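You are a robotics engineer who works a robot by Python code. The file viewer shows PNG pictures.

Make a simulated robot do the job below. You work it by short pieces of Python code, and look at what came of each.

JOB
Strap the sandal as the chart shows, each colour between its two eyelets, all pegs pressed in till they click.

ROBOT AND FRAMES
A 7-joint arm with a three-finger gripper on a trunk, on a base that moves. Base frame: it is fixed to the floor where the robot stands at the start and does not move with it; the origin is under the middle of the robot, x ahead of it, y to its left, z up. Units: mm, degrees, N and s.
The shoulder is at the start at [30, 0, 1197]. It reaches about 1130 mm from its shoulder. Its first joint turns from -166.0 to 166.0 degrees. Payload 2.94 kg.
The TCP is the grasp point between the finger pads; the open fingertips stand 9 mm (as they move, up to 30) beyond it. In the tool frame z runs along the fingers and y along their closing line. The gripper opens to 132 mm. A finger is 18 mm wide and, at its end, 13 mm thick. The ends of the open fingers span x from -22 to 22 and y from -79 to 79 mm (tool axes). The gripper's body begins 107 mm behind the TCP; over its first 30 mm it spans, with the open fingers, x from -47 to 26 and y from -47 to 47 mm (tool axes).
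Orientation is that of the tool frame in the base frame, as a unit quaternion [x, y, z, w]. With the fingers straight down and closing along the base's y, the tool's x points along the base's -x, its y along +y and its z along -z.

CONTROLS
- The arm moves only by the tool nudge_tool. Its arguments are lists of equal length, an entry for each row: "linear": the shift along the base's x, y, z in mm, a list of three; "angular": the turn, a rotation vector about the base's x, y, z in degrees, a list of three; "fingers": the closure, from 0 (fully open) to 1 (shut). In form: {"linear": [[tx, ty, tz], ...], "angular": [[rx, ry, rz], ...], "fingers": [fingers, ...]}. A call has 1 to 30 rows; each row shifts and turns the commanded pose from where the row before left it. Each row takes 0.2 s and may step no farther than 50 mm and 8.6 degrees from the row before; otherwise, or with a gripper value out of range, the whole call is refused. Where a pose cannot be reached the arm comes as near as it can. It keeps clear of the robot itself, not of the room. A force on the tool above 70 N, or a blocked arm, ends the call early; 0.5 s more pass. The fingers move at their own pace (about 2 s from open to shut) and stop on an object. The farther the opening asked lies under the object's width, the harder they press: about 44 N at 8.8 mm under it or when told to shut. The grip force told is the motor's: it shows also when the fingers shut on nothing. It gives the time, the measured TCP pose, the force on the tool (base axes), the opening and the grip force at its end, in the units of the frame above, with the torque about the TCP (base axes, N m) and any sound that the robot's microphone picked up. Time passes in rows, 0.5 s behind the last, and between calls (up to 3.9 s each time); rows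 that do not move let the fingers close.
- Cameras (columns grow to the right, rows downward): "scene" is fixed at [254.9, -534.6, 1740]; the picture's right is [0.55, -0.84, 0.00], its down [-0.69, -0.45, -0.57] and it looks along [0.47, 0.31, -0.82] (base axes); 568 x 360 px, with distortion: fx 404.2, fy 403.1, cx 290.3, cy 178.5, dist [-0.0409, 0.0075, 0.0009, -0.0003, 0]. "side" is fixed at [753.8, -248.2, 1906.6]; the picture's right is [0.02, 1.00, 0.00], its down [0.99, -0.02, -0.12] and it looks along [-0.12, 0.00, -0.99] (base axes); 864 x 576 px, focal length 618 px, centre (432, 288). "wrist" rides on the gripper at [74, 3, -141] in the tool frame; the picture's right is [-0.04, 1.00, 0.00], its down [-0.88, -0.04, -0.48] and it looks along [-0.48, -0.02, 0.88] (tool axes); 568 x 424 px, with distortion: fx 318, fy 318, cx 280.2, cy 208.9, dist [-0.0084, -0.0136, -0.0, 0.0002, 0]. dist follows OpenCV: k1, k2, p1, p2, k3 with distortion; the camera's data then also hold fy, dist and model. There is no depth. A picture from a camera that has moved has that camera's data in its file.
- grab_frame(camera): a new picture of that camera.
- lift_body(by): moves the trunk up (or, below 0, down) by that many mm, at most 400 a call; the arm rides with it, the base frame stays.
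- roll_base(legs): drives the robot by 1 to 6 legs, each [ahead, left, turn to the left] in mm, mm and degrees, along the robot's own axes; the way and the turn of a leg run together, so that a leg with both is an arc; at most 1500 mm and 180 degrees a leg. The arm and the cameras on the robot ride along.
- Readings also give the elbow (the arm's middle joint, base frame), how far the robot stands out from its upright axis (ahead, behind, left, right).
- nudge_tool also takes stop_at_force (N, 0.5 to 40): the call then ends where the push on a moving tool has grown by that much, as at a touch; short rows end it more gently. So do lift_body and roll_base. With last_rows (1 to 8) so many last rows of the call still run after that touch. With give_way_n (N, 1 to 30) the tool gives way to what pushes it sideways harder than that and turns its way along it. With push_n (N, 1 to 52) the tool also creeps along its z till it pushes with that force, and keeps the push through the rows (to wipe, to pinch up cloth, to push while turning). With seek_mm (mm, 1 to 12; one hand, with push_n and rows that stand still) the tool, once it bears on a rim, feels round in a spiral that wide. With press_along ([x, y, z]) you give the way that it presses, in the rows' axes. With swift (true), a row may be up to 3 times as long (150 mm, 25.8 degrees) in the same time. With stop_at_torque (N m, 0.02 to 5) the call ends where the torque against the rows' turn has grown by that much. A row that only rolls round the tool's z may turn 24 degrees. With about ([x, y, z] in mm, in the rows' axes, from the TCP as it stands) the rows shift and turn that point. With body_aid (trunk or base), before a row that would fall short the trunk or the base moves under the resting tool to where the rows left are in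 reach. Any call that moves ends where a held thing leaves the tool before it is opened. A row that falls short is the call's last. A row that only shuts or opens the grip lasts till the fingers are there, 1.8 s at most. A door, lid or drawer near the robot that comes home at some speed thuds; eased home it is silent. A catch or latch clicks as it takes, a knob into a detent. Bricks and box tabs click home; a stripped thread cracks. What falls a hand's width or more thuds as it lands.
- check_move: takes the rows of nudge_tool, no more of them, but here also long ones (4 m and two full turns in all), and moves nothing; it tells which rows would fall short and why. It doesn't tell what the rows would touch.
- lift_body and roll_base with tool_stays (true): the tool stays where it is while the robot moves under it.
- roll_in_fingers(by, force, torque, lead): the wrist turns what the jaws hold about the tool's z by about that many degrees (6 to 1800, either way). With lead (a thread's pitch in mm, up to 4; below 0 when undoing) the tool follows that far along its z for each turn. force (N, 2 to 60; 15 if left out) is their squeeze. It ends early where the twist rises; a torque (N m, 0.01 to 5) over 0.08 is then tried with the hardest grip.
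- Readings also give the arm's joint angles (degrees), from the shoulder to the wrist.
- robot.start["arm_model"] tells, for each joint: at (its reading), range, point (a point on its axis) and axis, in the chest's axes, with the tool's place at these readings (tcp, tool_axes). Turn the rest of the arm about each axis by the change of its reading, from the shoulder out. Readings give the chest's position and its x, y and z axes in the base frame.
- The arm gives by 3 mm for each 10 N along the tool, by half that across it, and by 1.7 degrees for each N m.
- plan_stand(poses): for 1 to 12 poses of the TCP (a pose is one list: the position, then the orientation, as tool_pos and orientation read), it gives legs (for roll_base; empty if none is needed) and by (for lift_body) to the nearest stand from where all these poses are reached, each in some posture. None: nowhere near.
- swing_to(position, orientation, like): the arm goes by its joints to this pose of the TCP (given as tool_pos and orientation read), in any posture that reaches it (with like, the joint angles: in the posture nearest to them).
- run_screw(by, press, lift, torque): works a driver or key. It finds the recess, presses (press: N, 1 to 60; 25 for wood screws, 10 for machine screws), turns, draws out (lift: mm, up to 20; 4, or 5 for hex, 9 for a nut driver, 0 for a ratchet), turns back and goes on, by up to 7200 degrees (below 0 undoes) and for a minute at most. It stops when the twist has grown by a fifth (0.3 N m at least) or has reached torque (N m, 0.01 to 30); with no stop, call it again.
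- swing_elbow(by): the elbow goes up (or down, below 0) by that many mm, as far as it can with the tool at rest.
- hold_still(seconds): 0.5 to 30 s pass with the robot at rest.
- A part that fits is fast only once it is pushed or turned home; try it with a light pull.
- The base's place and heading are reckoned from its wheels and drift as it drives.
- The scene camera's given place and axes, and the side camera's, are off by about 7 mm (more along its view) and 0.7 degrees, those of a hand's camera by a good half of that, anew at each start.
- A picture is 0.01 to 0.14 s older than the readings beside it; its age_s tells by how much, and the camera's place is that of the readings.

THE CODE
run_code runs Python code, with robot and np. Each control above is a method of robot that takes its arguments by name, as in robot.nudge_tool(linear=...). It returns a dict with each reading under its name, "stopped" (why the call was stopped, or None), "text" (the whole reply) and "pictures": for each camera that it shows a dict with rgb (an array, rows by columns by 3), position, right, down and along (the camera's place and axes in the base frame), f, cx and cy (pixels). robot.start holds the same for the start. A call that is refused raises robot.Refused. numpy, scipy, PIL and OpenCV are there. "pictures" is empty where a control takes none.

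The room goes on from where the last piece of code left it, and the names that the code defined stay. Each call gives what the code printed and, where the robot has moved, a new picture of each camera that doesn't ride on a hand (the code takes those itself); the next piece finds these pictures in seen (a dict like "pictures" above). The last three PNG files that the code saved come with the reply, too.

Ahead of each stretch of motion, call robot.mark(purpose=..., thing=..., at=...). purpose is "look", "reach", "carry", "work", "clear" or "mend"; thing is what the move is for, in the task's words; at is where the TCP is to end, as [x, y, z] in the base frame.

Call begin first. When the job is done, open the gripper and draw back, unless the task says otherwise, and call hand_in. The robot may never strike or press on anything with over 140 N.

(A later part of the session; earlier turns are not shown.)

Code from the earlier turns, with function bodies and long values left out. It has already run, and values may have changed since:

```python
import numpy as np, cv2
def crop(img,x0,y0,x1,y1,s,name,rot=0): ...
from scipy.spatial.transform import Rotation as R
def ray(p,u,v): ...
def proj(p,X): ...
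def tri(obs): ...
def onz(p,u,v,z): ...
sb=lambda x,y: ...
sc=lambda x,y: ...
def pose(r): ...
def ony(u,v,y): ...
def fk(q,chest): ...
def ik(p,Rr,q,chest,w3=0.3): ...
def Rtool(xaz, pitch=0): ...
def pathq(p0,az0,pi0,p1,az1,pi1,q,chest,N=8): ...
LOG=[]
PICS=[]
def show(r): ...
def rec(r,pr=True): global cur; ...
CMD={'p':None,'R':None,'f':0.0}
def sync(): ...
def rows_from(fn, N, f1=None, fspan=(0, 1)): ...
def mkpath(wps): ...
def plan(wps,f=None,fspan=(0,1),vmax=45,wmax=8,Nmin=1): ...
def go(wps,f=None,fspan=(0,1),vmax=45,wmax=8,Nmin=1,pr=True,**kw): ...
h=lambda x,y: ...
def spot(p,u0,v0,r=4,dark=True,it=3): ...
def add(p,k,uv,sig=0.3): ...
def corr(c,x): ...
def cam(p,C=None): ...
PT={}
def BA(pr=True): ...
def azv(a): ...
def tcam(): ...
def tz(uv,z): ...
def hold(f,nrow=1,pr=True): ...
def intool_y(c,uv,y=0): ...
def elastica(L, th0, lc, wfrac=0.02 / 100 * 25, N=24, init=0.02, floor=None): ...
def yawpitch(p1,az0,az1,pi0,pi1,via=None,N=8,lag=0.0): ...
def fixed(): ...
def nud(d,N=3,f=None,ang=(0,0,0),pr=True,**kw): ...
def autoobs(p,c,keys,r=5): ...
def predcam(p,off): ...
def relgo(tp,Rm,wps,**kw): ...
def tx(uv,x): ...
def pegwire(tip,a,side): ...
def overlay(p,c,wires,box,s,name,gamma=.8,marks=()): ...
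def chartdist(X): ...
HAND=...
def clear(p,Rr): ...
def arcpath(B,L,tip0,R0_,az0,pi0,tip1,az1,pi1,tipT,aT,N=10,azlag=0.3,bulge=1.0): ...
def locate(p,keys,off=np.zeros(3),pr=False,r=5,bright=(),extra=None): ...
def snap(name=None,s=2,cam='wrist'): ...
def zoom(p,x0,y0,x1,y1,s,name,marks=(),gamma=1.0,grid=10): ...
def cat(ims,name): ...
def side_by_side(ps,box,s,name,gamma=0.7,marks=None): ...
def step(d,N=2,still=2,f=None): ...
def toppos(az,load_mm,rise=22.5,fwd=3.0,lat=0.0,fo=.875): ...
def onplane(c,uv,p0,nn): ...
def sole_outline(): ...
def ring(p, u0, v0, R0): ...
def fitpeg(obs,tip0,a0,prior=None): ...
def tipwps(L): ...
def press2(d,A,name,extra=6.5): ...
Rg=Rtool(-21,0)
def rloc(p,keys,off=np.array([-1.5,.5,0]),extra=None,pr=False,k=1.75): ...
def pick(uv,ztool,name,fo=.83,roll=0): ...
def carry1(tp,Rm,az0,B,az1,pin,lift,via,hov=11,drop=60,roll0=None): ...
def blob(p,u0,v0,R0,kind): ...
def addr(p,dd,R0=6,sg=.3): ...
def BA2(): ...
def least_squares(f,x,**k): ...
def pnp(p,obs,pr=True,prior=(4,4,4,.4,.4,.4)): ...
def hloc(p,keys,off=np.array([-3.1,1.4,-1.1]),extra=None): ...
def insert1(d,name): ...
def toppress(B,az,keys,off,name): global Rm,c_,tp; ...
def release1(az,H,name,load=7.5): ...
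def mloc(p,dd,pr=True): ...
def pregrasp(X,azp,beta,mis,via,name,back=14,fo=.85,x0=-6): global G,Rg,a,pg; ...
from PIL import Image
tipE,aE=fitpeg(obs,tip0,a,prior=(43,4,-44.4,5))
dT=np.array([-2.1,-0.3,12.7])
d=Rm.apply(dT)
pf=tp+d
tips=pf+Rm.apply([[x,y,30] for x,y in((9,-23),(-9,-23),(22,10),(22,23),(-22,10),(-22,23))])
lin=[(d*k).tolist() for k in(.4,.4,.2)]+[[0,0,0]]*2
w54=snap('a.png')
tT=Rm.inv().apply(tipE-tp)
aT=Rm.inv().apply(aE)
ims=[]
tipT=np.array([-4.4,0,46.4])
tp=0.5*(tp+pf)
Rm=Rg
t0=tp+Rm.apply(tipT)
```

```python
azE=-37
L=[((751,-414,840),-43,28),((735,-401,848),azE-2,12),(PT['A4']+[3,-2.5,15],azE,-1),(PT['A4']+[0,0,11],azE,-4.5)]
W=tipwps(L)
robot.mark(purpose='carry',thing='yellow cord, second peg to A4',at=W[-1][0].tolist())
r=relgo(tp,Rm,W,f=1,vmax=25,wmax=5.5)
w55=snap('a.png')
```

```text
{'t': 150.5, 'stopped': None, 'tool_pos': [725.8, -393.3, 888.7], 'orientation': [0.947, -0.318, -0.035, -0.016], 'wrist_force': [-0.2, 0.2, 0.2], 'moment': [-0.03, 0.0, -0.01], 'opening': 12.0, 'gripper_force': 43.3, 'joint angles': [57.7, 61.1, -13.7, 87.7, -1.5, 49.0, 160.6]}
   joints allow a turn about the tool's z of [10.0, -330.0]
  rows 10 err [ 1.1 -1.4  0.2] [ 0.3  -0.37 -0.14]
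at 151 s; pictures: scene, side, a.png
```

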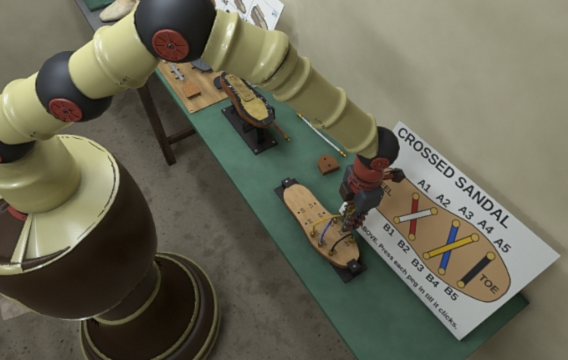

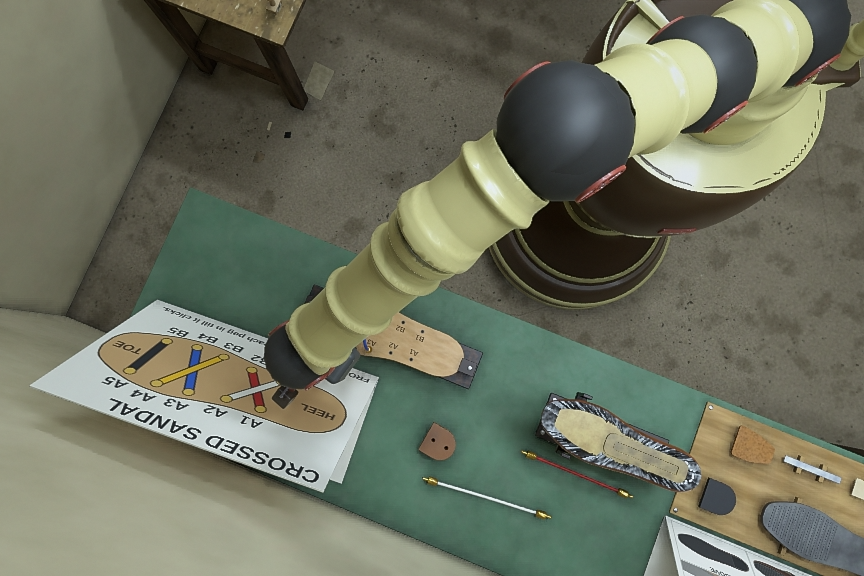

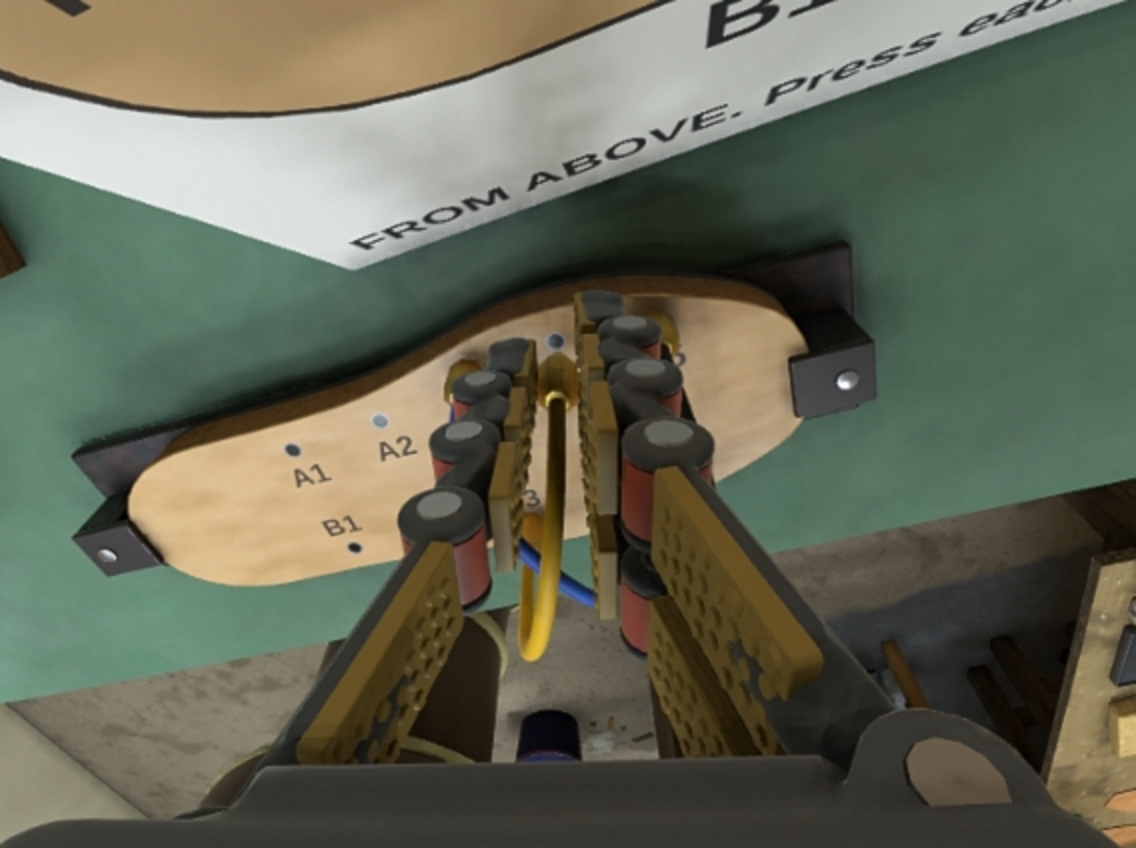

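```python
c_,tp,Rm=rloc(w55,['A4','A1','A2','B1'],off=np.array([-2,1.5,0]),extra={'bT':np.array(h(847,380)),'bH':np.array(h(107,555))},pr=True)
tipW=tp+Rm.apply(tipT);d=PT['A4']-tipW;print('d',d,'axis',Rm.apply([.08,0,1]),'A4 in tool',Rm.inv().apply(PT['A4']-tp))
overlay(w55,tcam(),pegwire(tipT,[.08,0,1],[0,1,0]),(255,160,305,215),14,'a.png',marks=proj(c_,[PT['A4']]))
cat([Image.open('a.png').copy(),zoom(w55,255,160,305,215,14,None,gamma=.7)],'a.png')
```

```text
pnp [-2.79  0.37  0.5  -0.11 -0.03  0.01] sd [0.98 0.61 0.78] res {'A4': 0.1, 'A1': 0.1, 'A2': 0.1, 'B1': 0.0, 'bT': 0.2, 'bH': 0.5}
  rloc res {'A4': 0.1, 'A1': 0.1, 'A2': 0.1, 'B1': 0.0} off [-2.8  0.4  0.5]
d [  0.44664012   1.13705734 -11.70715964] axis [ 0.00533758  0.00188048 -1.00317893] A4 in tool [-3.83325362 -1.12048771 58.10355841]
at 151 s; pictures: a.png
```

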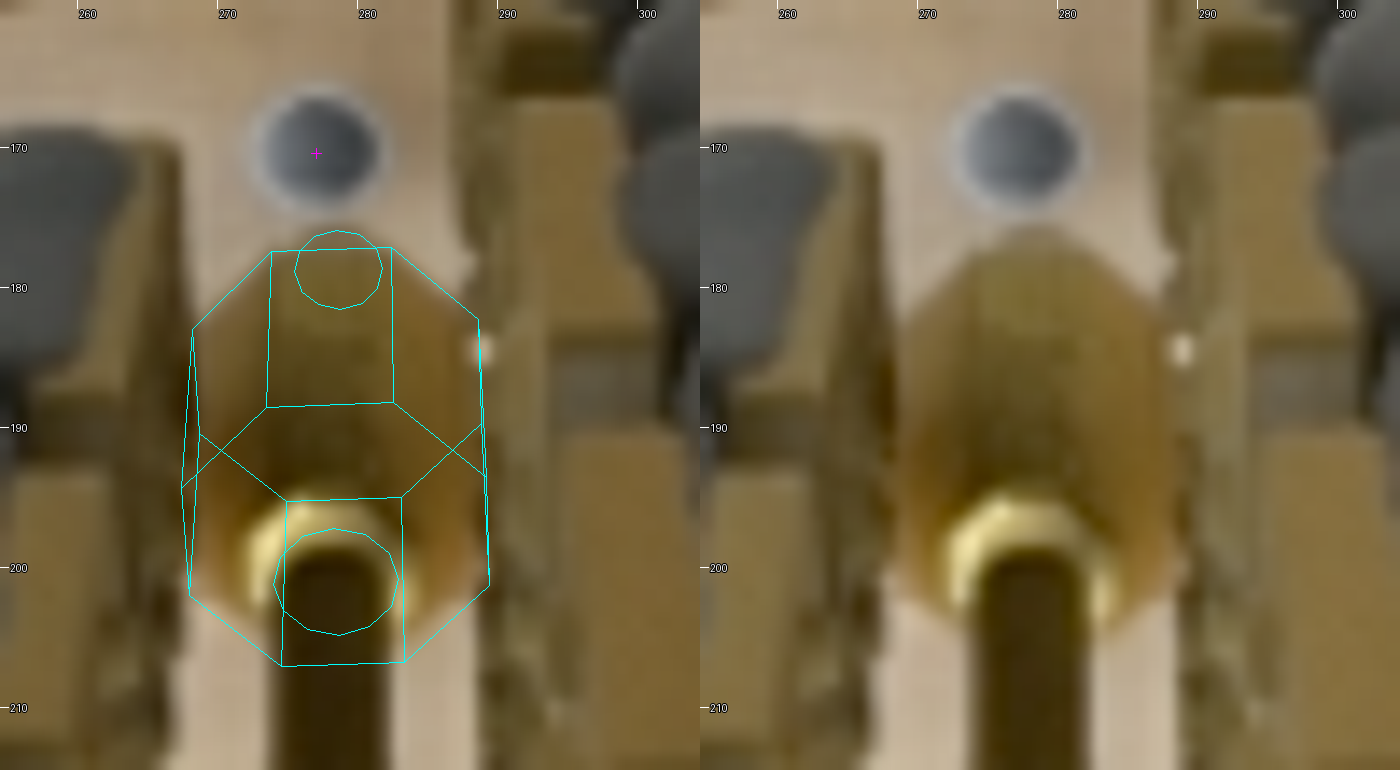

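```python
d=np.array([0.35,1.0,-11.7])
r=press2(d,'A4','yellow cord, press peg into A4')
w56=snap('a.png')
```

```text
{'t': 152.5, 'stopped': None, 'tool_pos': [726.9, -392.9, 867.5], 'orientation': [0.947, -0.317, -0.037, -0.014], 'wrist_force': [-0.1, 0.0, 16.2], 'moment': [0.15, 0.14, 0.01], 'opening': 12.0, 'gripper_force': 44.0, 'joint angles': [57.6, 63.1, -12.9, 86.1, -1.7, 47.9, 160.8]}
   joints allow a turn about the tool's z of [10.0, -330.0]
   heard snap
at 153 s; pictures: scene, side, a.png
```

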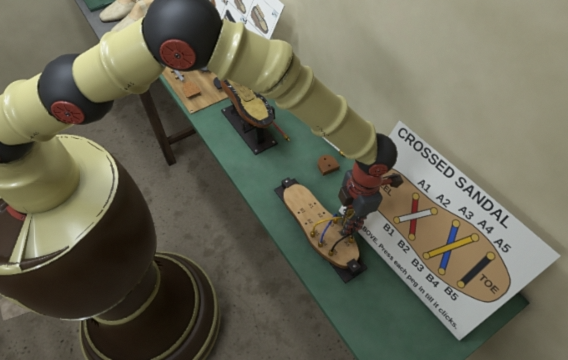

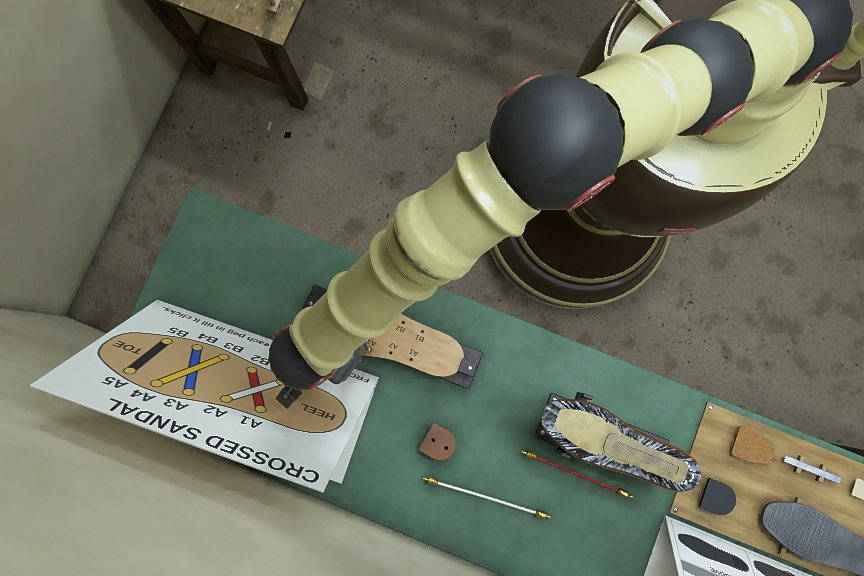

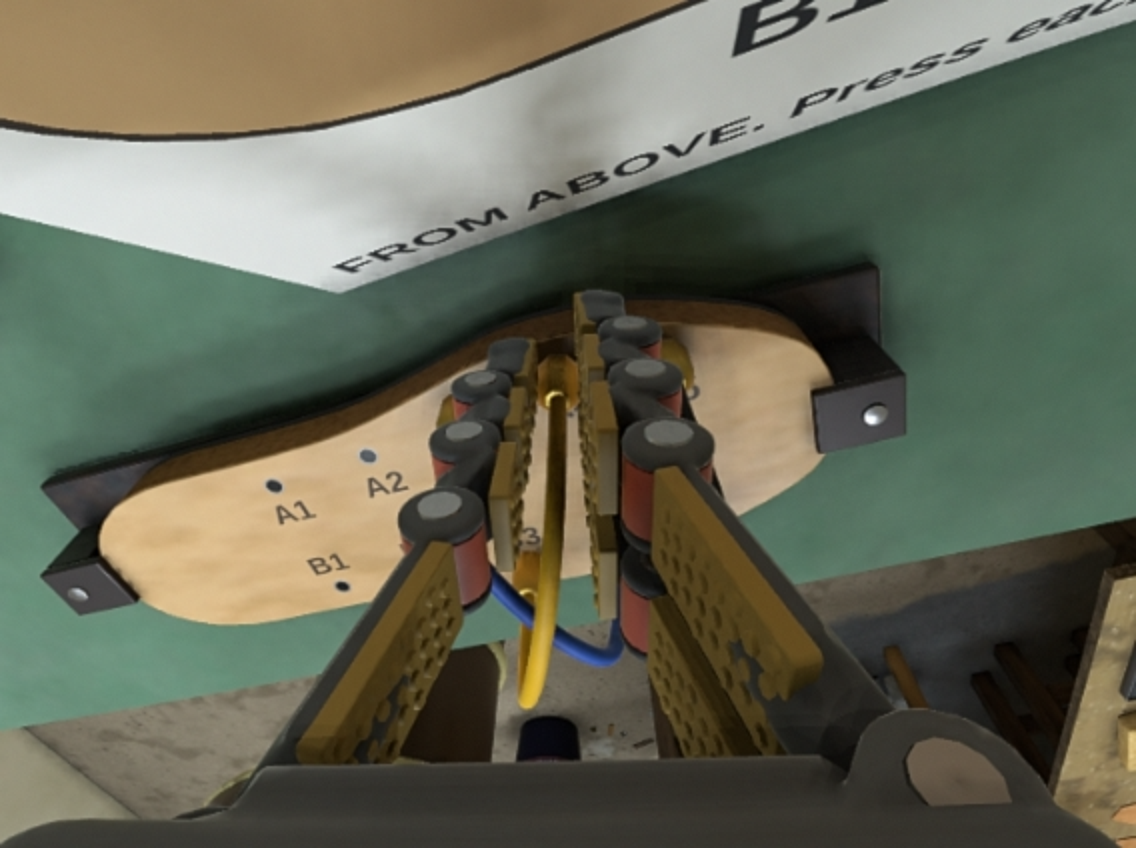

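```python
sd=snap(cam='side');sn=snap(cam='scene')
n=np.array([0.932,-0.363,0]);u=np.array([0.363,0.932,0])
r0=PT['red0t'];print(r0,r0@n,r0@u)
cat([zoom(sd,505,380,645,510,6,None,proj(cam(sd),[r0]),.7),zoom(sn,210,65,300,160,8,None,proj(cam(sn),[r0]),.6)],'a.png')
# earlier wrist pictures that show the red peg
for i,p in enumerate(PICS):
    if p.get('cam')=='wrist':
        c=cam(p);X_=r0+[0,0,40]-20*n+30*u
        if (X_-c['position'])@c['along']>50:
            uv=proj(c,X_)[0]
            if 0<uv[0]<568 and 0<uv[1]<380: print(i,uv.round(),np.linalg.norm(X_-c['position']).round(),c['position'].round())
```

```text
[907.74758014 -97.7044344  806.3371811 ] 881.4874543816404 238.451838730503
0 [379. 296.] 392.0 [ 637. -165. 1118.]
1 [432.  59.] 206.0 [ 851. -129. 1035.]
2 [491. 106.] 162.0 [ 837. -126.  981.]
3 [498. 108.] 153.0 [ 839. -124.  972.]
4 [498. 107.] 151.0 [ 839. -123.  971.]
5 [430. 131.] 306.0 [ 777. -139. 1116.]
65 [439. 249.] 438.0 [ 719. -424. 1017.]
at 153 s; pictures: a.png
```

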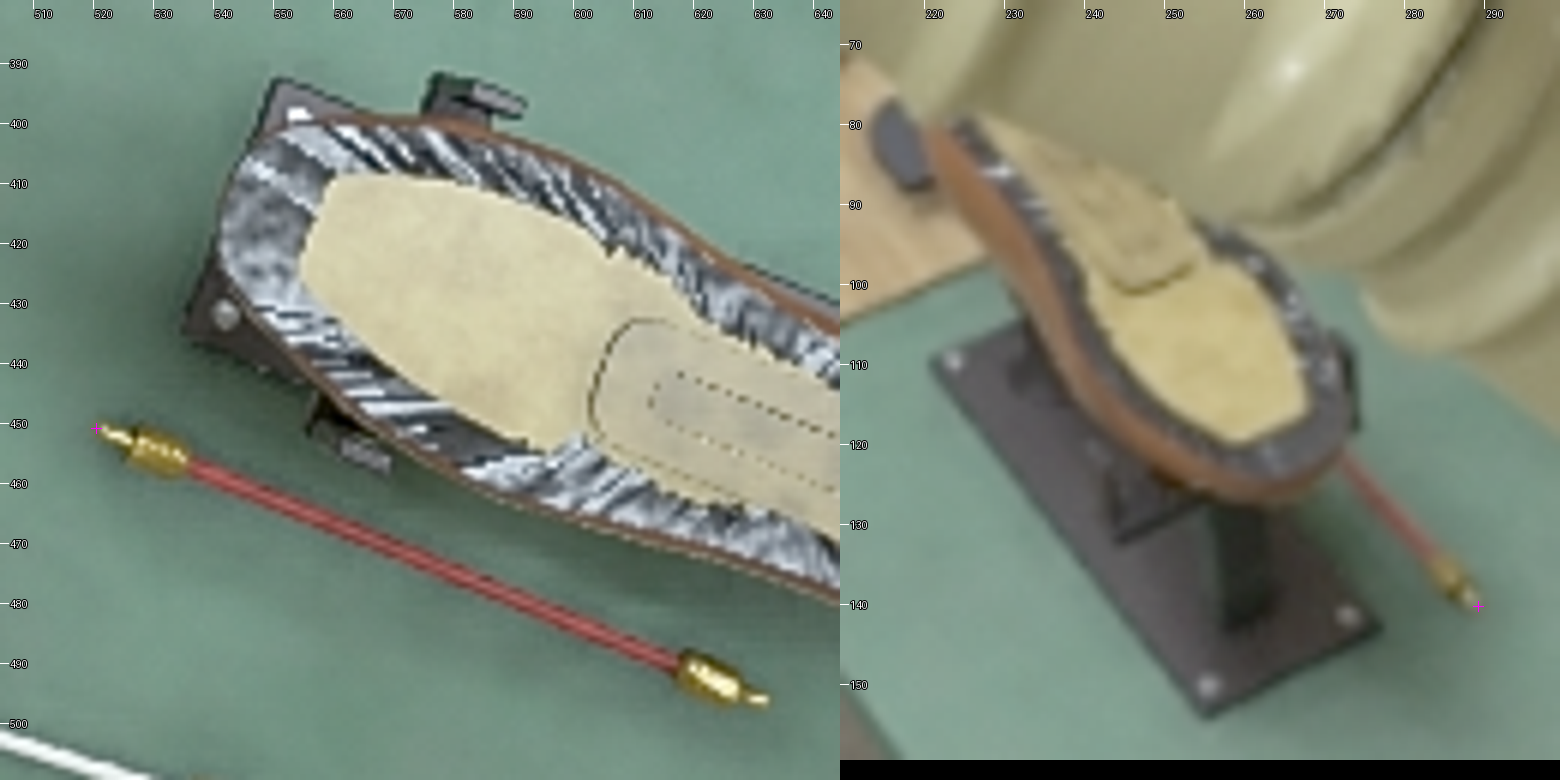

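```python
ims=[Image.fromarray((255*(PICS[i]['rgb']/255.)**.65).astype(np.uint8)).resize((852,636),Image.BICUBIC) for i in(0,1,2,5)]
o=Image.new('RGB',(1704,1272))
for k,im in enumerate(ims): o.paste(im,(852*(k%2),636*(k//2)))
o.save('a.png')
```

```text
at 153 s; pictures: a.png
```

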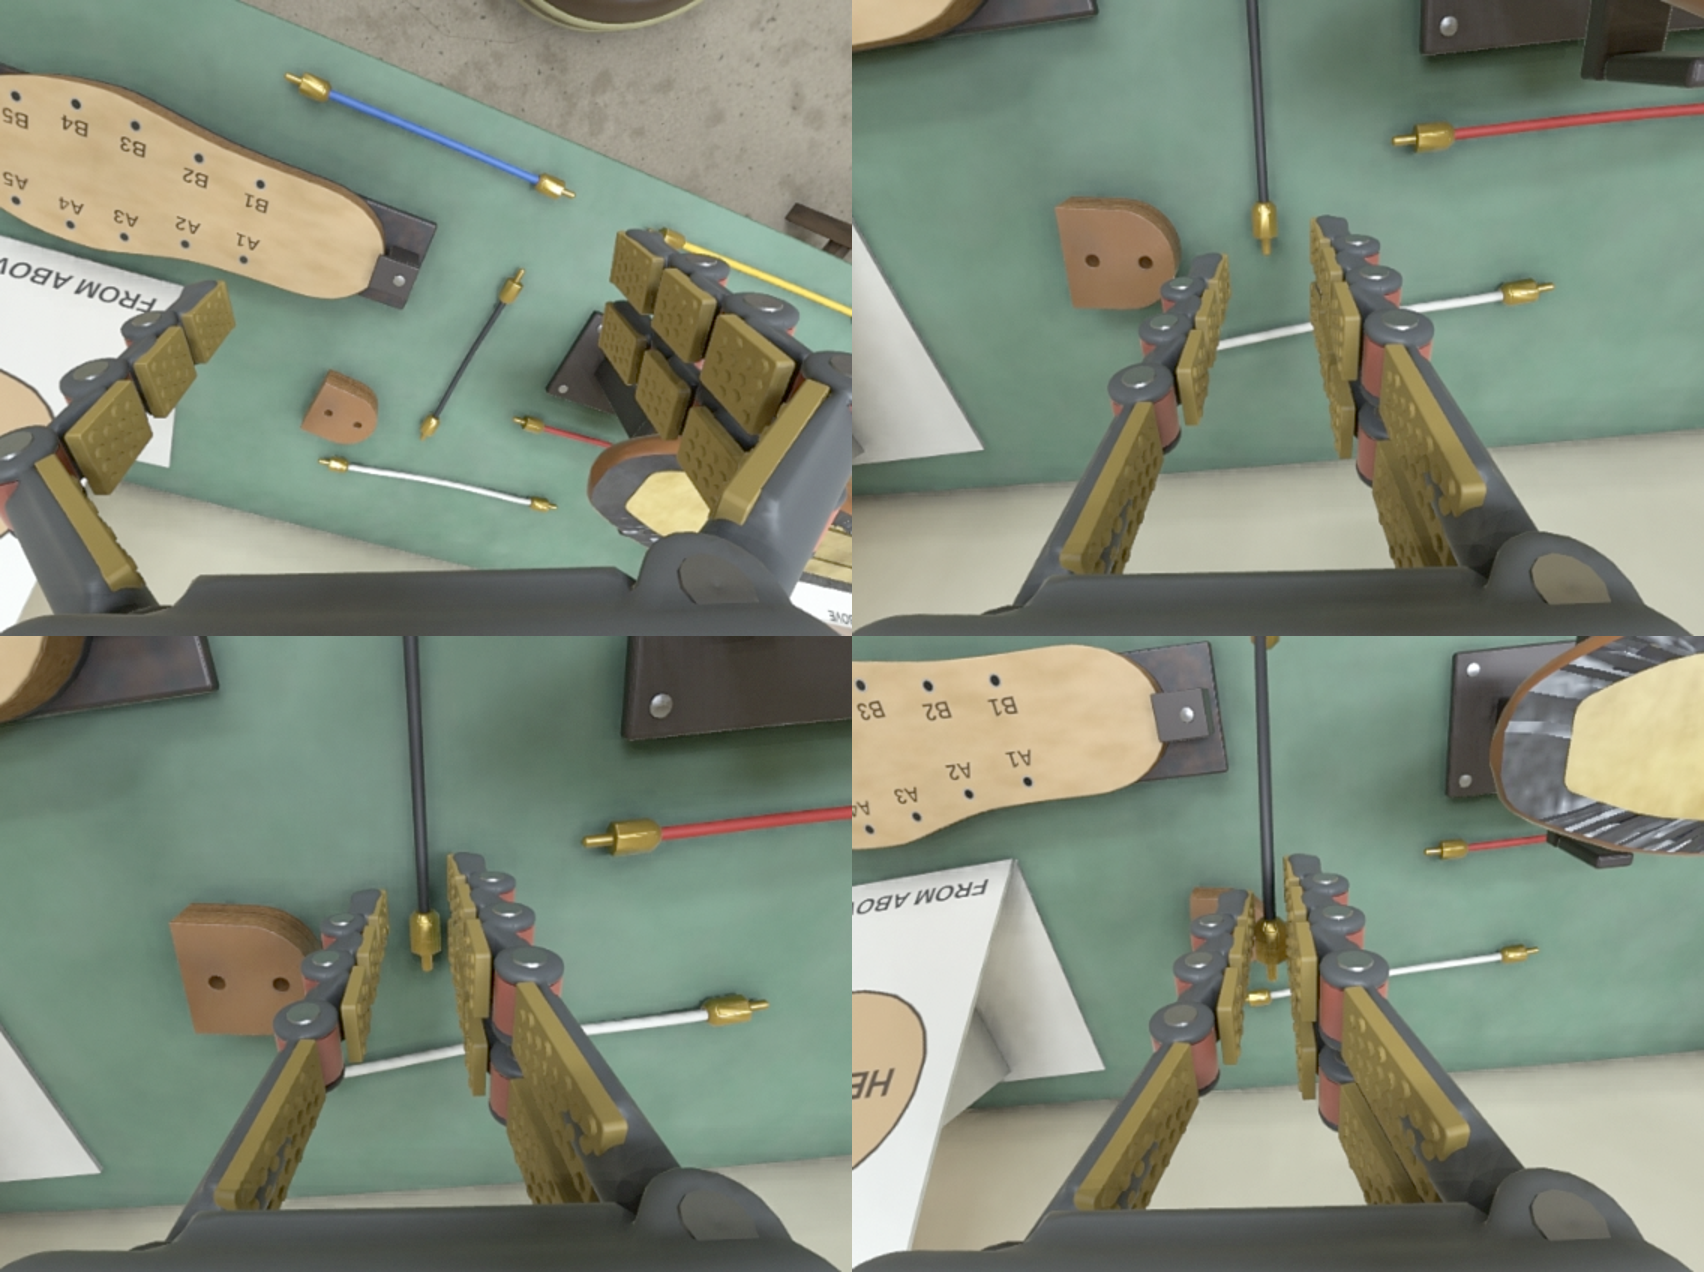

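```python
cat([zoom(PICS[1],470,0,568,100,8,None,gamma=.5),zoom(PICS[5],420,80,568,180,6,None,gamma=.5)],'a.png')
nu=lambda X_:np.array([X_@n,X_@u,X_[2]]).round(1)
for uv in[(541,420),(545,431),(552,440),(560,447),(570,454),(580,461),(590,466)]:
    print(uv,[nu(onz(cam(sd),*uv,z)) if True else 0 for z in(905,920)]) if False else None
```

```text
at 153 s; pictures: a.png
```

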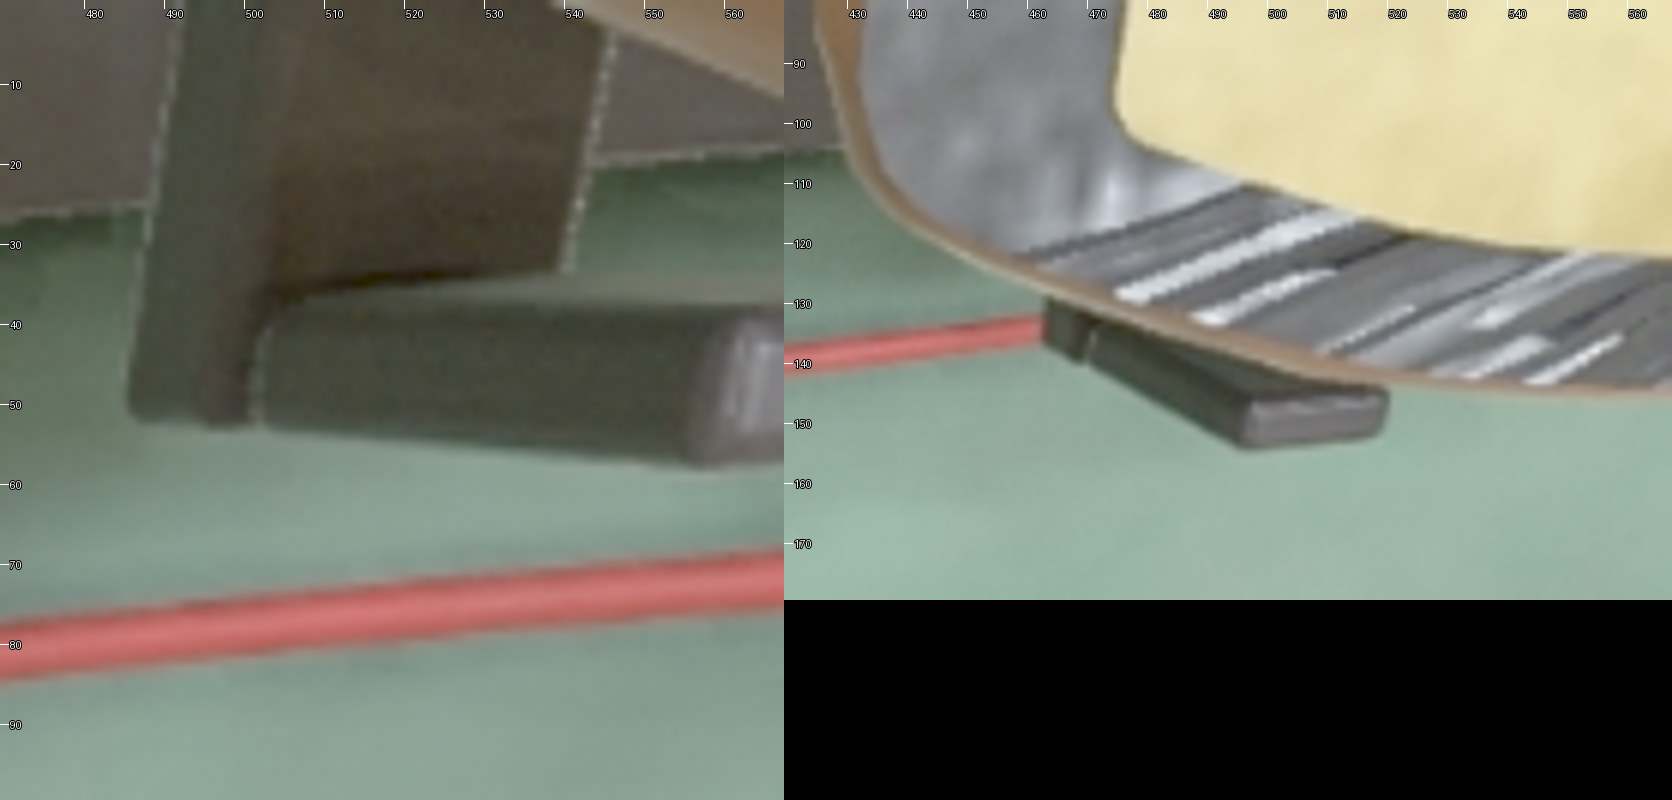

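```python
c1,c5,cs=cam(PICS[1]),cam(PICS[5]),cam(sd)
for nm,ob in {'arm low corner':[(c1,485.5,52),(c5,462.5,136.5),(cs,555.3,452)],'post base':[(c1,501.5,53),(c5,470,140)],'post top':[(c1,556,58),(c5,495.5,154.5),(cs,561,455.5)]}.items():
    X_,e=tri(ob);print(nm,nu(X_),np.round(e,1))
# rim: side camera and picture 5
rimS=[(541,420),(544,430),(552,440),(560,447),(570,454),(580,460.5),(590,465.5),(605,470),(620,473.5),(640,478.5)]
rim5=[(426,90),(432,110),(441,118),(460,127),(480,134),(500,139.5),(520,143),(545,145),(566,146)]
for z in(900,910,920):
    print(z,'S',[nu(onz(cs,*q,z))[:2].tolist() for q in rimS]);print(z,'5',[nu(onz(c5,*q,z))[:2].tolist() for q in rim5])
print('red1 tip',nu(onz(cs,632.5,496.3,806)),onz(cs,632.5,496.3,806))
```

```text
arm low corner [857.9 277.7 881.1] [0.4 0.3 0.1]
post base [857.7 277.9 891.8] [0. 0.]
post top [857.7 278.  922.5] [0.5 0.5 0.5]
900 S [[817.5, 236.4], [830.6, 245.9], [841.0, 262.7], [846.9, 278.0], [851.7, 296.2], [855.8, 314.2], [857.7, 331.4], [856.2, 355.6], [853.3, 379.4], [849.8, 411.2]]
900 5 [[817.0, 240.6], [830.4, 245.5], [836.6, 251.9], [844.5, 265.3], [851.3, 279.7], [857.2, 294.2], [861.7, 308.8], [865.6, 327.1], [868.3, 342.6]]
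910 S [[817.3, 234.5], [830.2, 243.9], [840.5, 260.5], [846.3, 275.7], [851.1, 293.7], [855.2, 311.5], [857.1, 328.5], [855.6, 352.5], [852.7, 376.0], [849.2, 407.5]]
910 5 [[815.0, 236.6], [827.8, 241.2], [833.7, 247.3], [841.3, 260.1], [847.8, 273.8], [853.4, 287.7], [857.7, 301.6], [861.4, 319.0], [864.0, 333.8]]
920 S [[817.0, 232.6], [829.9, 241.8], [840.0, 258.3], [845.8, 273.3], [850.5, 291.2], [854.5, 308.7], [856.4, 325.6], [854.9, 349.4], [852.0, 372.7], [848.7, 403.8]]
920 5 [[813.1, 232.5], [825.2, 236.9], [830.8, 242.7], [838.0, 254.9], [844.2, 267.9], [849.6, 281.1], [853.6, 294.4], [857.2, 310.9], [859.7, 325.0]]
red1 tip [887.8 442.8 806. ] [987.79557156  90.37671203 806.        ]
at 153 s; pictures: none, as the robot has not moved
```

```python
c_,tp,Rm=rloc(w56,['A1','A2','B1'],off=np.array([-2.8,.5,0.5]),extra={'bT':np.array(h(875,414)),'bH':np.array(h(77,594))},pr=True)
print(tp,Rm.inv().apply(PT['A4']-tp))
r1=onz(cs,632.5,496.3,806);azR=np.degrees(np.arctan2(*(onz(cs,560,465.2,806)-onz(cs,520.8,450.8,806))[1::-1]));print('azR',azR)
Rx=lambda d:R.from_rotvec([np.radians(d),0,0])
RR=Rtool(69,1.5)*Rx(9)
pfin=PT['red0t']-RR.apply([-29.6,-1.5,27.8]);print('final',nu(pfin))
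NU=lambda a_,b_,z:a_*n+b_*u+[0,0,z]
p0=tp+[0,0,-1]
W=[(p0+[1,-1,35],Rm),(p0+[4,2,78],Rtool(-35,-3)),(np.array([795,-285,962.]),Rtool(12,0)*Rx(2)),(NU(903,195,925),Rtool(58,1)*Rx(7)),(pfin-RR.apply([2,-4,48]),RR),(pfin-RR.apply([0,-1,15]),RR)]
print([clear(*w_) for w_ in W]);print([nu(w_[0]).tolist() for w_ in W])
CMD['p']=p0.copy();CMD['R']=Rm
rw=plan(W,.855);print(len(rw['linear']));print(robot.check_move(**rw)['text'])
```

```text
pnp [-2.81  1.54  1.43  0.01  0.15  0.05] sd [0.97 0.63 0.74] res {'A1': 0.0, 'A2': 0.0, 'B1': 0.0, 'bT': 0.1, 'bH': 0.4}
  rloc res {'A1': 0.0, 'A2': 0.0, 'B1': 0.0} off [-2.8  1.5  1.4]
[ 725.22815772 -392.41066503  868.24089182] [-5.82550144  0.01182602 37.22753652]
azR 68.84123169534814
final [887.2 267.4 834.3]
[(np.float64(39.0), np.float64(871.0)), (np.float64(59.0), np.float64(914.0)), (np.float64(68.0), np.float64(931.0)), (np.float64(170.0), np.float64(892.0)), (np.float64(246.0), np.float64(847.0)), (np.float64(249.0), np.float64(815.0))]
[[819.7, -103.0, 902.2], [821.4, -99.2, 945.2], [844.4, 23.0, 962.0], [903.4, 195.1, 925.0], [898.7, 264.2, 881.0], [890.5, 267.0, 849.0]]
20
every row is in reach
at 153 s; pictures: scene, side
```

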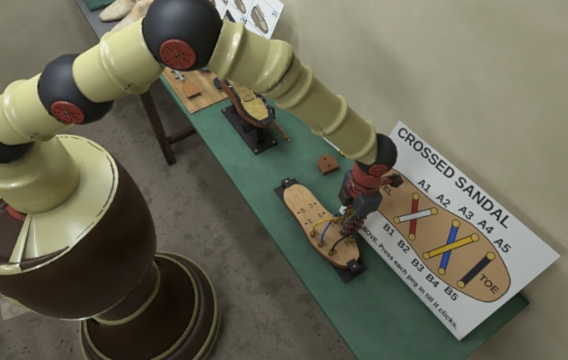

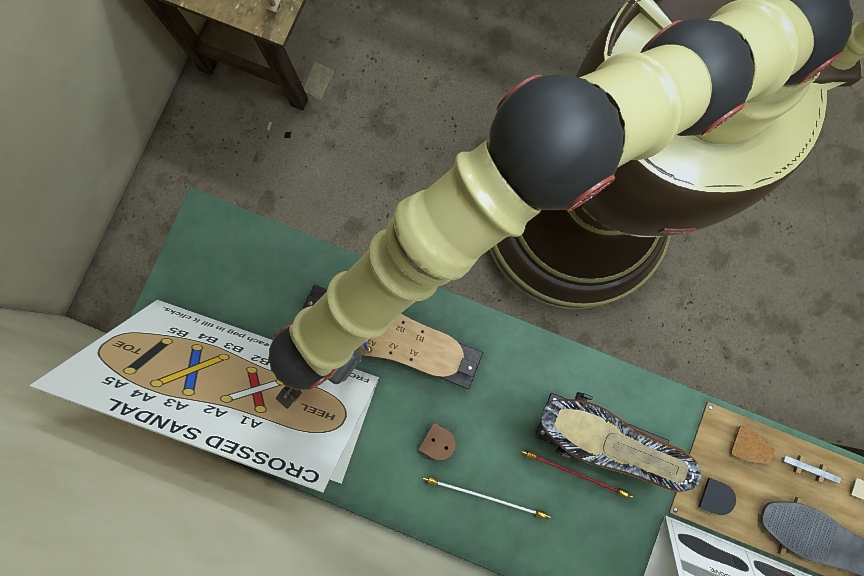

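```python
from scipy.spatial import cKDTree
rimN=np.array([[790,236],[805,232],[817,233],[830,242],[840,258],[846,274],[851,292],[855,310],[858,328],[857,352],[854,376],[851,405],[848,440]],float)
ss=np.linspace(0,len(rimN)-1,150);rr=np.stack([np.interp(ss,np.arange(len(rimN)),rimN[:,k]) for k in(0,1)],1)
OB=[NU(a_-dn,b_,z) for a_,b_ in rr for z in np.arange(895,931+max(0,(b_-330)*.3),3) for dn in(0,10,20)]
OB+=[NU(858,b_,z) for b_ in np.arange(278,300,2) for z in np.arange(881,924,2)]
OB=np.array(OB);TR=cKDTree(OB)
def handpts(w):
    P=[]
    for z in np.arange(-107,30.1,3):
        y=w/2+13 if z>4 else w/2+19 if z>-56 else np.interp(z,[-107,-56],[47,w/2+19])
        P+=[(x,-y,z) for x in(-11,-5,0,5,11)]+[(x,y,z) for x in(-24,0,24)]
    for z in np.arange(-170,-106,4):
        P+=[(x,y,z) for x in np.arange(-47,48,6) for y in(-47,47)]
    P+=[(x,y,-107) for x in np.arange(-47,27,6) for y in np.arange(-47,48,6)]
    P+=[(x,y,z) for x in(50,75,100) for y in(-30,0,30) for z in(-125,-160)]
    return np.array(P,float)
def shoeclear(W,w,p0,R0,N=40):
    CMD['p']=np.array(p0,float);CMD['R']=R0
    rw=plan(W,.85,Nmin=N);p=np.array(p0,float);Rr=R0;out=[];HP=handpts(w)
    for l,a_ in zip(rw['linear'],rw['angular']):
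        p=p+l;Rr=R.from_rotvec(np.radians(a_))*Rr;dd=TR.query(p+Rr.apply(HP))[0];out.append(round(float(dd.min())))
    return out
print(shoeclear(W+[(pfin,RR)],20,p0,Rm))
dd=TR.query(pfin+RR.apply(handpts(20)))[0];print(dd.min(),handpts(20)[dd.argmin()])
```

```text
[286, 289, 292, 297, 302, 301, 298, 294, 289, 283, 276, 266, 256, 244, 232, 220, 208, 195, 184, 172, 160, 149, 137, 125, 114, 103, 93, 84, 74, 65, 58, 50, 40, 27, 16, 12, 10, 9, 7, 4]
4.3298536580256 [ 11.         -38.52941176 -83.        ]
at 153 s; pictures: none, as the robot has not moved
```

```python
robot.mark(purpose='clear',thing='yellow cord at A4',at=(p0+[2,0,60]).tolist())
lin=[[0,0,6.5],[0,0,0],[.3,-.3,10],[.7,-.3,22],[1,.6,28]]
r=rec(robot.nudge_tool(linear=lin,angular=[[0,0,0]]*5,fingers=[1,.865,.865,.865,.865]));CMD['f']=.865
if not r['stopped'] and r.get('heard') is None:
    p1=p0+[2,0,60]
    W=[(p1+[10,14,22],Rtool(-31,-3)),(np.array([795,-285,962.]),Rtool(12,0)*Rx(2)),(NU(903,195,925),Rtool(58,1)*Rx(7)),(pfin-RR.apply([2,-4,48]),RR),(pfin-RR.apply([0,-1,15]),RR)]
    robot.mark(purpose='reach',thing='red cord, first peg',at=pfin.tolist())
    r=relgo(p1,Rm,W,f=.85)
    w57=snap('a.png')
```

```text
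{'t': 154.4, 'stopped': None, 'tool_pos': [726.5, -390.7, 925.2], 'orientation': [0.947, -0.318, -0.033, -0.017], 'wrist_force': [0.9, -1.0, 0.0], 'moment': [0.03, 0.01, -0.02], 'opening': 18.0, 'gripper_force': 0.0, 'joint angles': [57.5, 57.8, -13.3, 87.9, -1.1, 51.6, 160.4]}
   joints allow a turn about the tool's z of [10.0, -330.0]
{'t': 158.4, 'stopped': None, 'tool_pos': [925.7, -74.1, 847.2], 'orientation': [0.821, 0.564, -0.032, -0.078], 'wrist_force': [-0.1, -0.1, 0.5], 'moment': [0.04, -0.02, -0.01], 'opening': 18.8, 'gripper_force': 0.0, 'joint angles': [25.9, 56.8, -5.1, 91.6, 1.6, 45.9, 84.0]}
   joints allow a turn about the tool's z of [80.0, -250.0]
  rows 18 err [-0.8  0.3 -1.8] [ 0.66  0.24 -0.18]
at 158 s; pictures: scene, side, a.png
```

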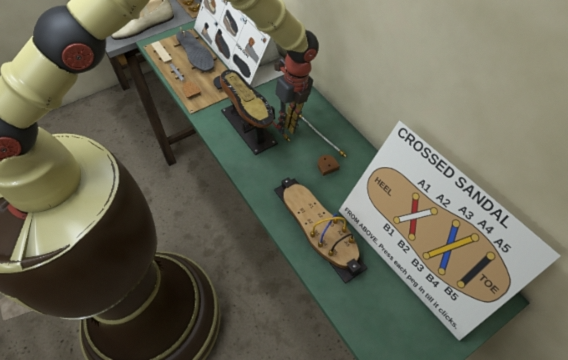

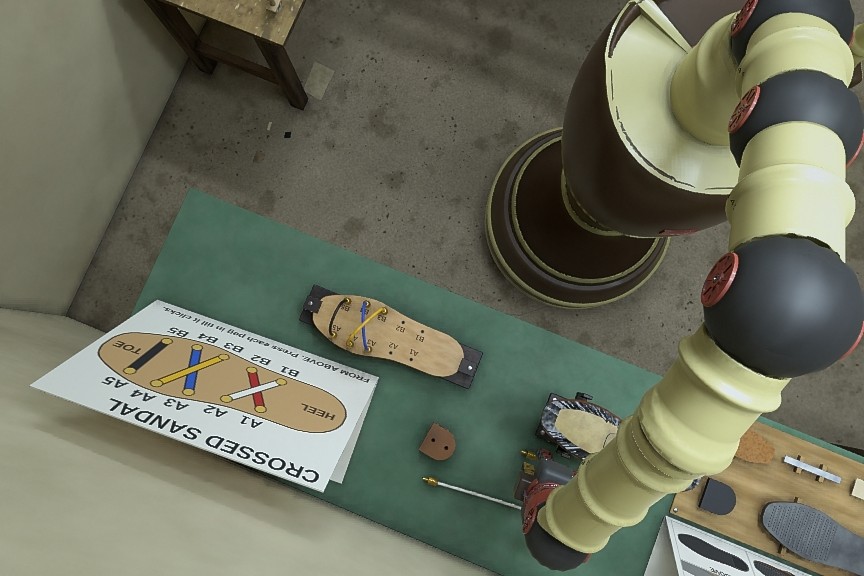

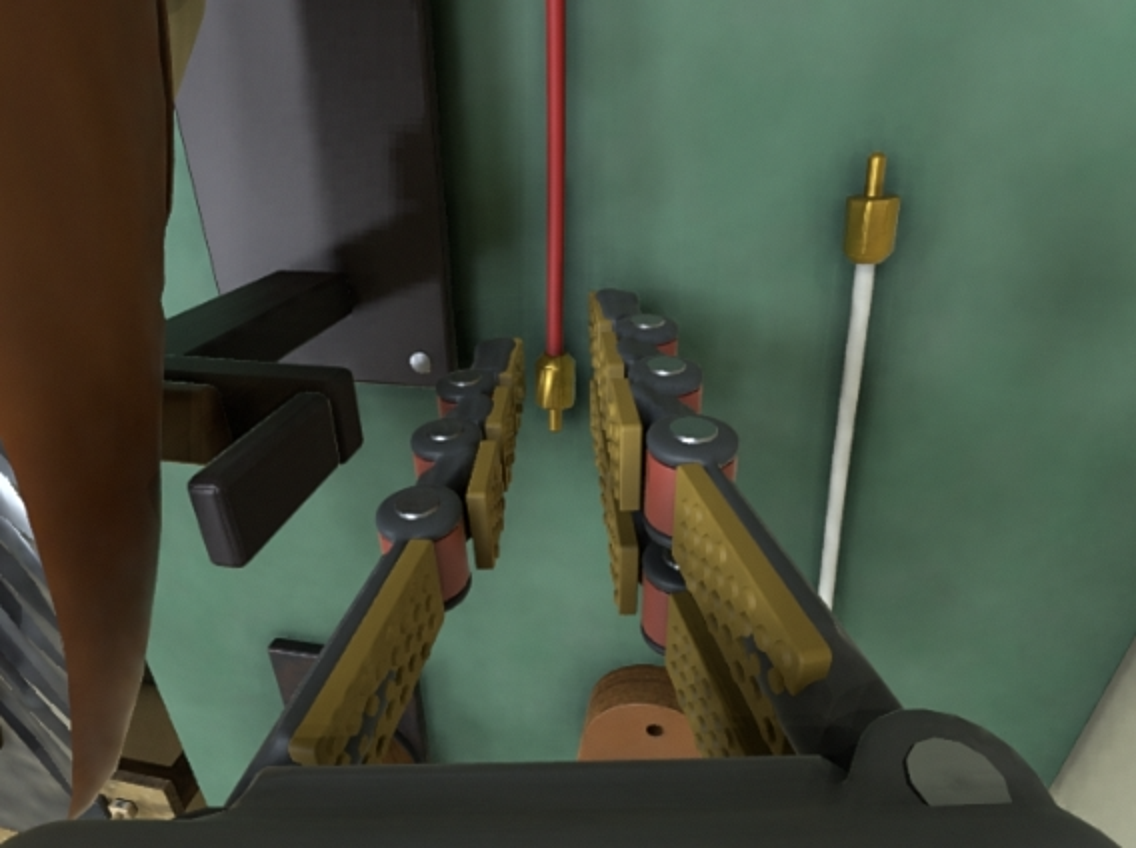

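```python
cat([zoom(w57,258,165,298,225,12,None,gamma=.8),zoom(w57,415,70,460,140,10,None,gamma=.8),zoom(w57,310,350,345,380,10,None,gamma=.8)],'a.png')
c=cam(w57)
for k in('red0t','wh1t','heelh1','heelh2'): print(k,PT[k].round(1),proj(c,PT[k]).round(1))
```

```text
red0t [907.7 -97.7 806.3] [[279.8 219.8]]
wh1t [1018.8  -50.5  806.2] [[443.1  80.5]]
heelh1 [ 883.3 -248.2  819.3] [[321.8 388.9]]
heelh2 [ 896.9 -226.3  819.3] [[328.6 369.1]]
at 158 s; pictures: a.png
```

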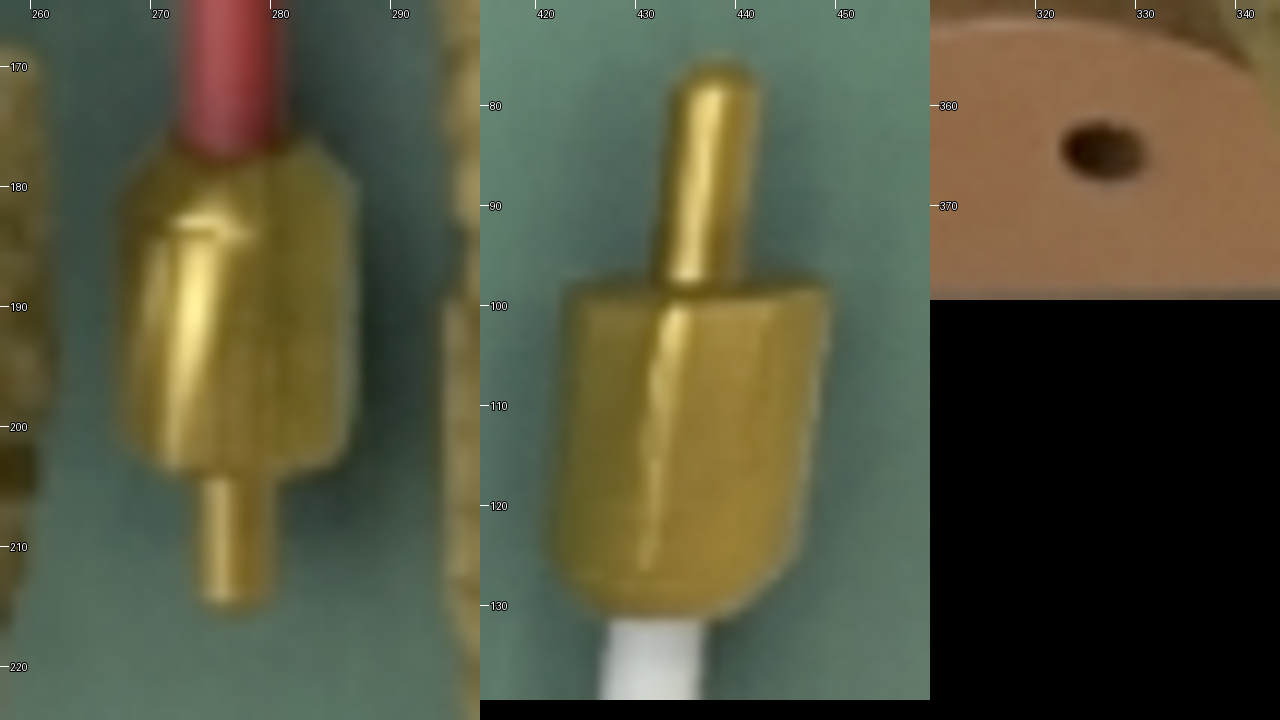

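```python
c_,tp,Rm=pnp(w57,{'red0t':(277.2,215.0),'wh1t':(438.2,76.2),'heelh2':(326.8,364.6)})
print(nu(tp),nu(pfin),(Rm*RR.inv()).as_rotvec(degrees=True))
tT=Rm.inv().apply(onz(c_,277.2,215.3,806.2)-tp);print('tip in tool',tT)
dT=tT-[-29.6,-1.3,27.8];d=Rm.apply(dT);print(dT,d,nu(d))
dd=TR.query(tp+d+Rm.apply(handpts(19)))[0];print(dd.min())
print('lowest finger corner',(tp+d+Rm.apply([[-22,22.4,29.8],[22,22.4,29.8],[0,-9.4,29.8]]))[:,2])
# how the earlier picks went
for i,l in enumerate(LOG):
    if l.get('stopped'): print(i,l['t'],l['tool_pos'],l['stopped'][:90],l['opening'])
```

```text
pnp [ 1.08 -2.43  2.47 -0.02 -0.03 -0.05] sd [1.37 0.97 1.06] res {'red0t': 0.5, 'wh1t': 0.2, 'heelh2': 0.3}
[890.6 267.4 850.7] [887.2 267.4 834.3] [ 0.49316396  0.18093952 -0.31008532]
tip in tool [-30.36308551  -2.08969936  44.4629513 ]
[-0.76308551 -0.78969936 16.6629513 ] [ -3.32813403   1.05921112 -16.32977239] [ -3.5  -0.2 -16.3]
5.302748248247832
lowest finger corner [800.6318413  802.08652309 806.5210529 ]
8 26.3 [622.6, -382.1, 858.3] stopped in row 8: the force on the tool changed by as much as was asked; the commanded pos 12.3
10 30.2 [622.4, -384.4, 854.0] stopped in row 9: the force on the tool changed by as much as was asked; the commanded pos 12.3
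at 158 s; pictures: none, as the robot has not moved
```

```python
H=-d[2];dxy=d*[1,1,0]
lin=[(dxy*.5+[0,0,-(H-2)*.55]).tolist(),(dxy*.5+[0,0,-(H-2)*.45]).tolist()]+[[0,0,-1.3]]*5+[[0,0,0.7],[0,0,0],[0,0,0]]
robot.mark(purpose='reach',thing='red cord, first peg',at=(tp+d).tolist())
r=rec(robot.nudge_tool(linear=lin,angular=[[0,0,0]]*len(lin),fingers=[.85]*8+[.96,.96],stop_at_force=3,last_rows=3));CMD['f']=.96
w58=snap('a.png')
zoom(w58,250,170,310,245,12,'b.png',gamma=.8)
```

```text
{'t': 161.5, 'stopped': None, 'tool_pos': [923.8, -72.1, 833.1], 'orientation': [0.822, 0.563, -0.032, -0.078], 'wrist_force': [-0.2, -0.8, -0.3], 'moment': [0.0, 0.0, -0.03], 'opening': 12.2, 'gripper_force': 25.5, 'joint angles': [26.1, 57.8, -4.3, 91.2, 1.7, 44.7, 83.8]}
   mean force [0.2, 0.09, -0.08]
   joints allow a turn about the tool's z of [80.0, -250.0]
   a touch in row 6; it went on from row 8
at 162 s; pictures: scene, side, a.png, b.png
```

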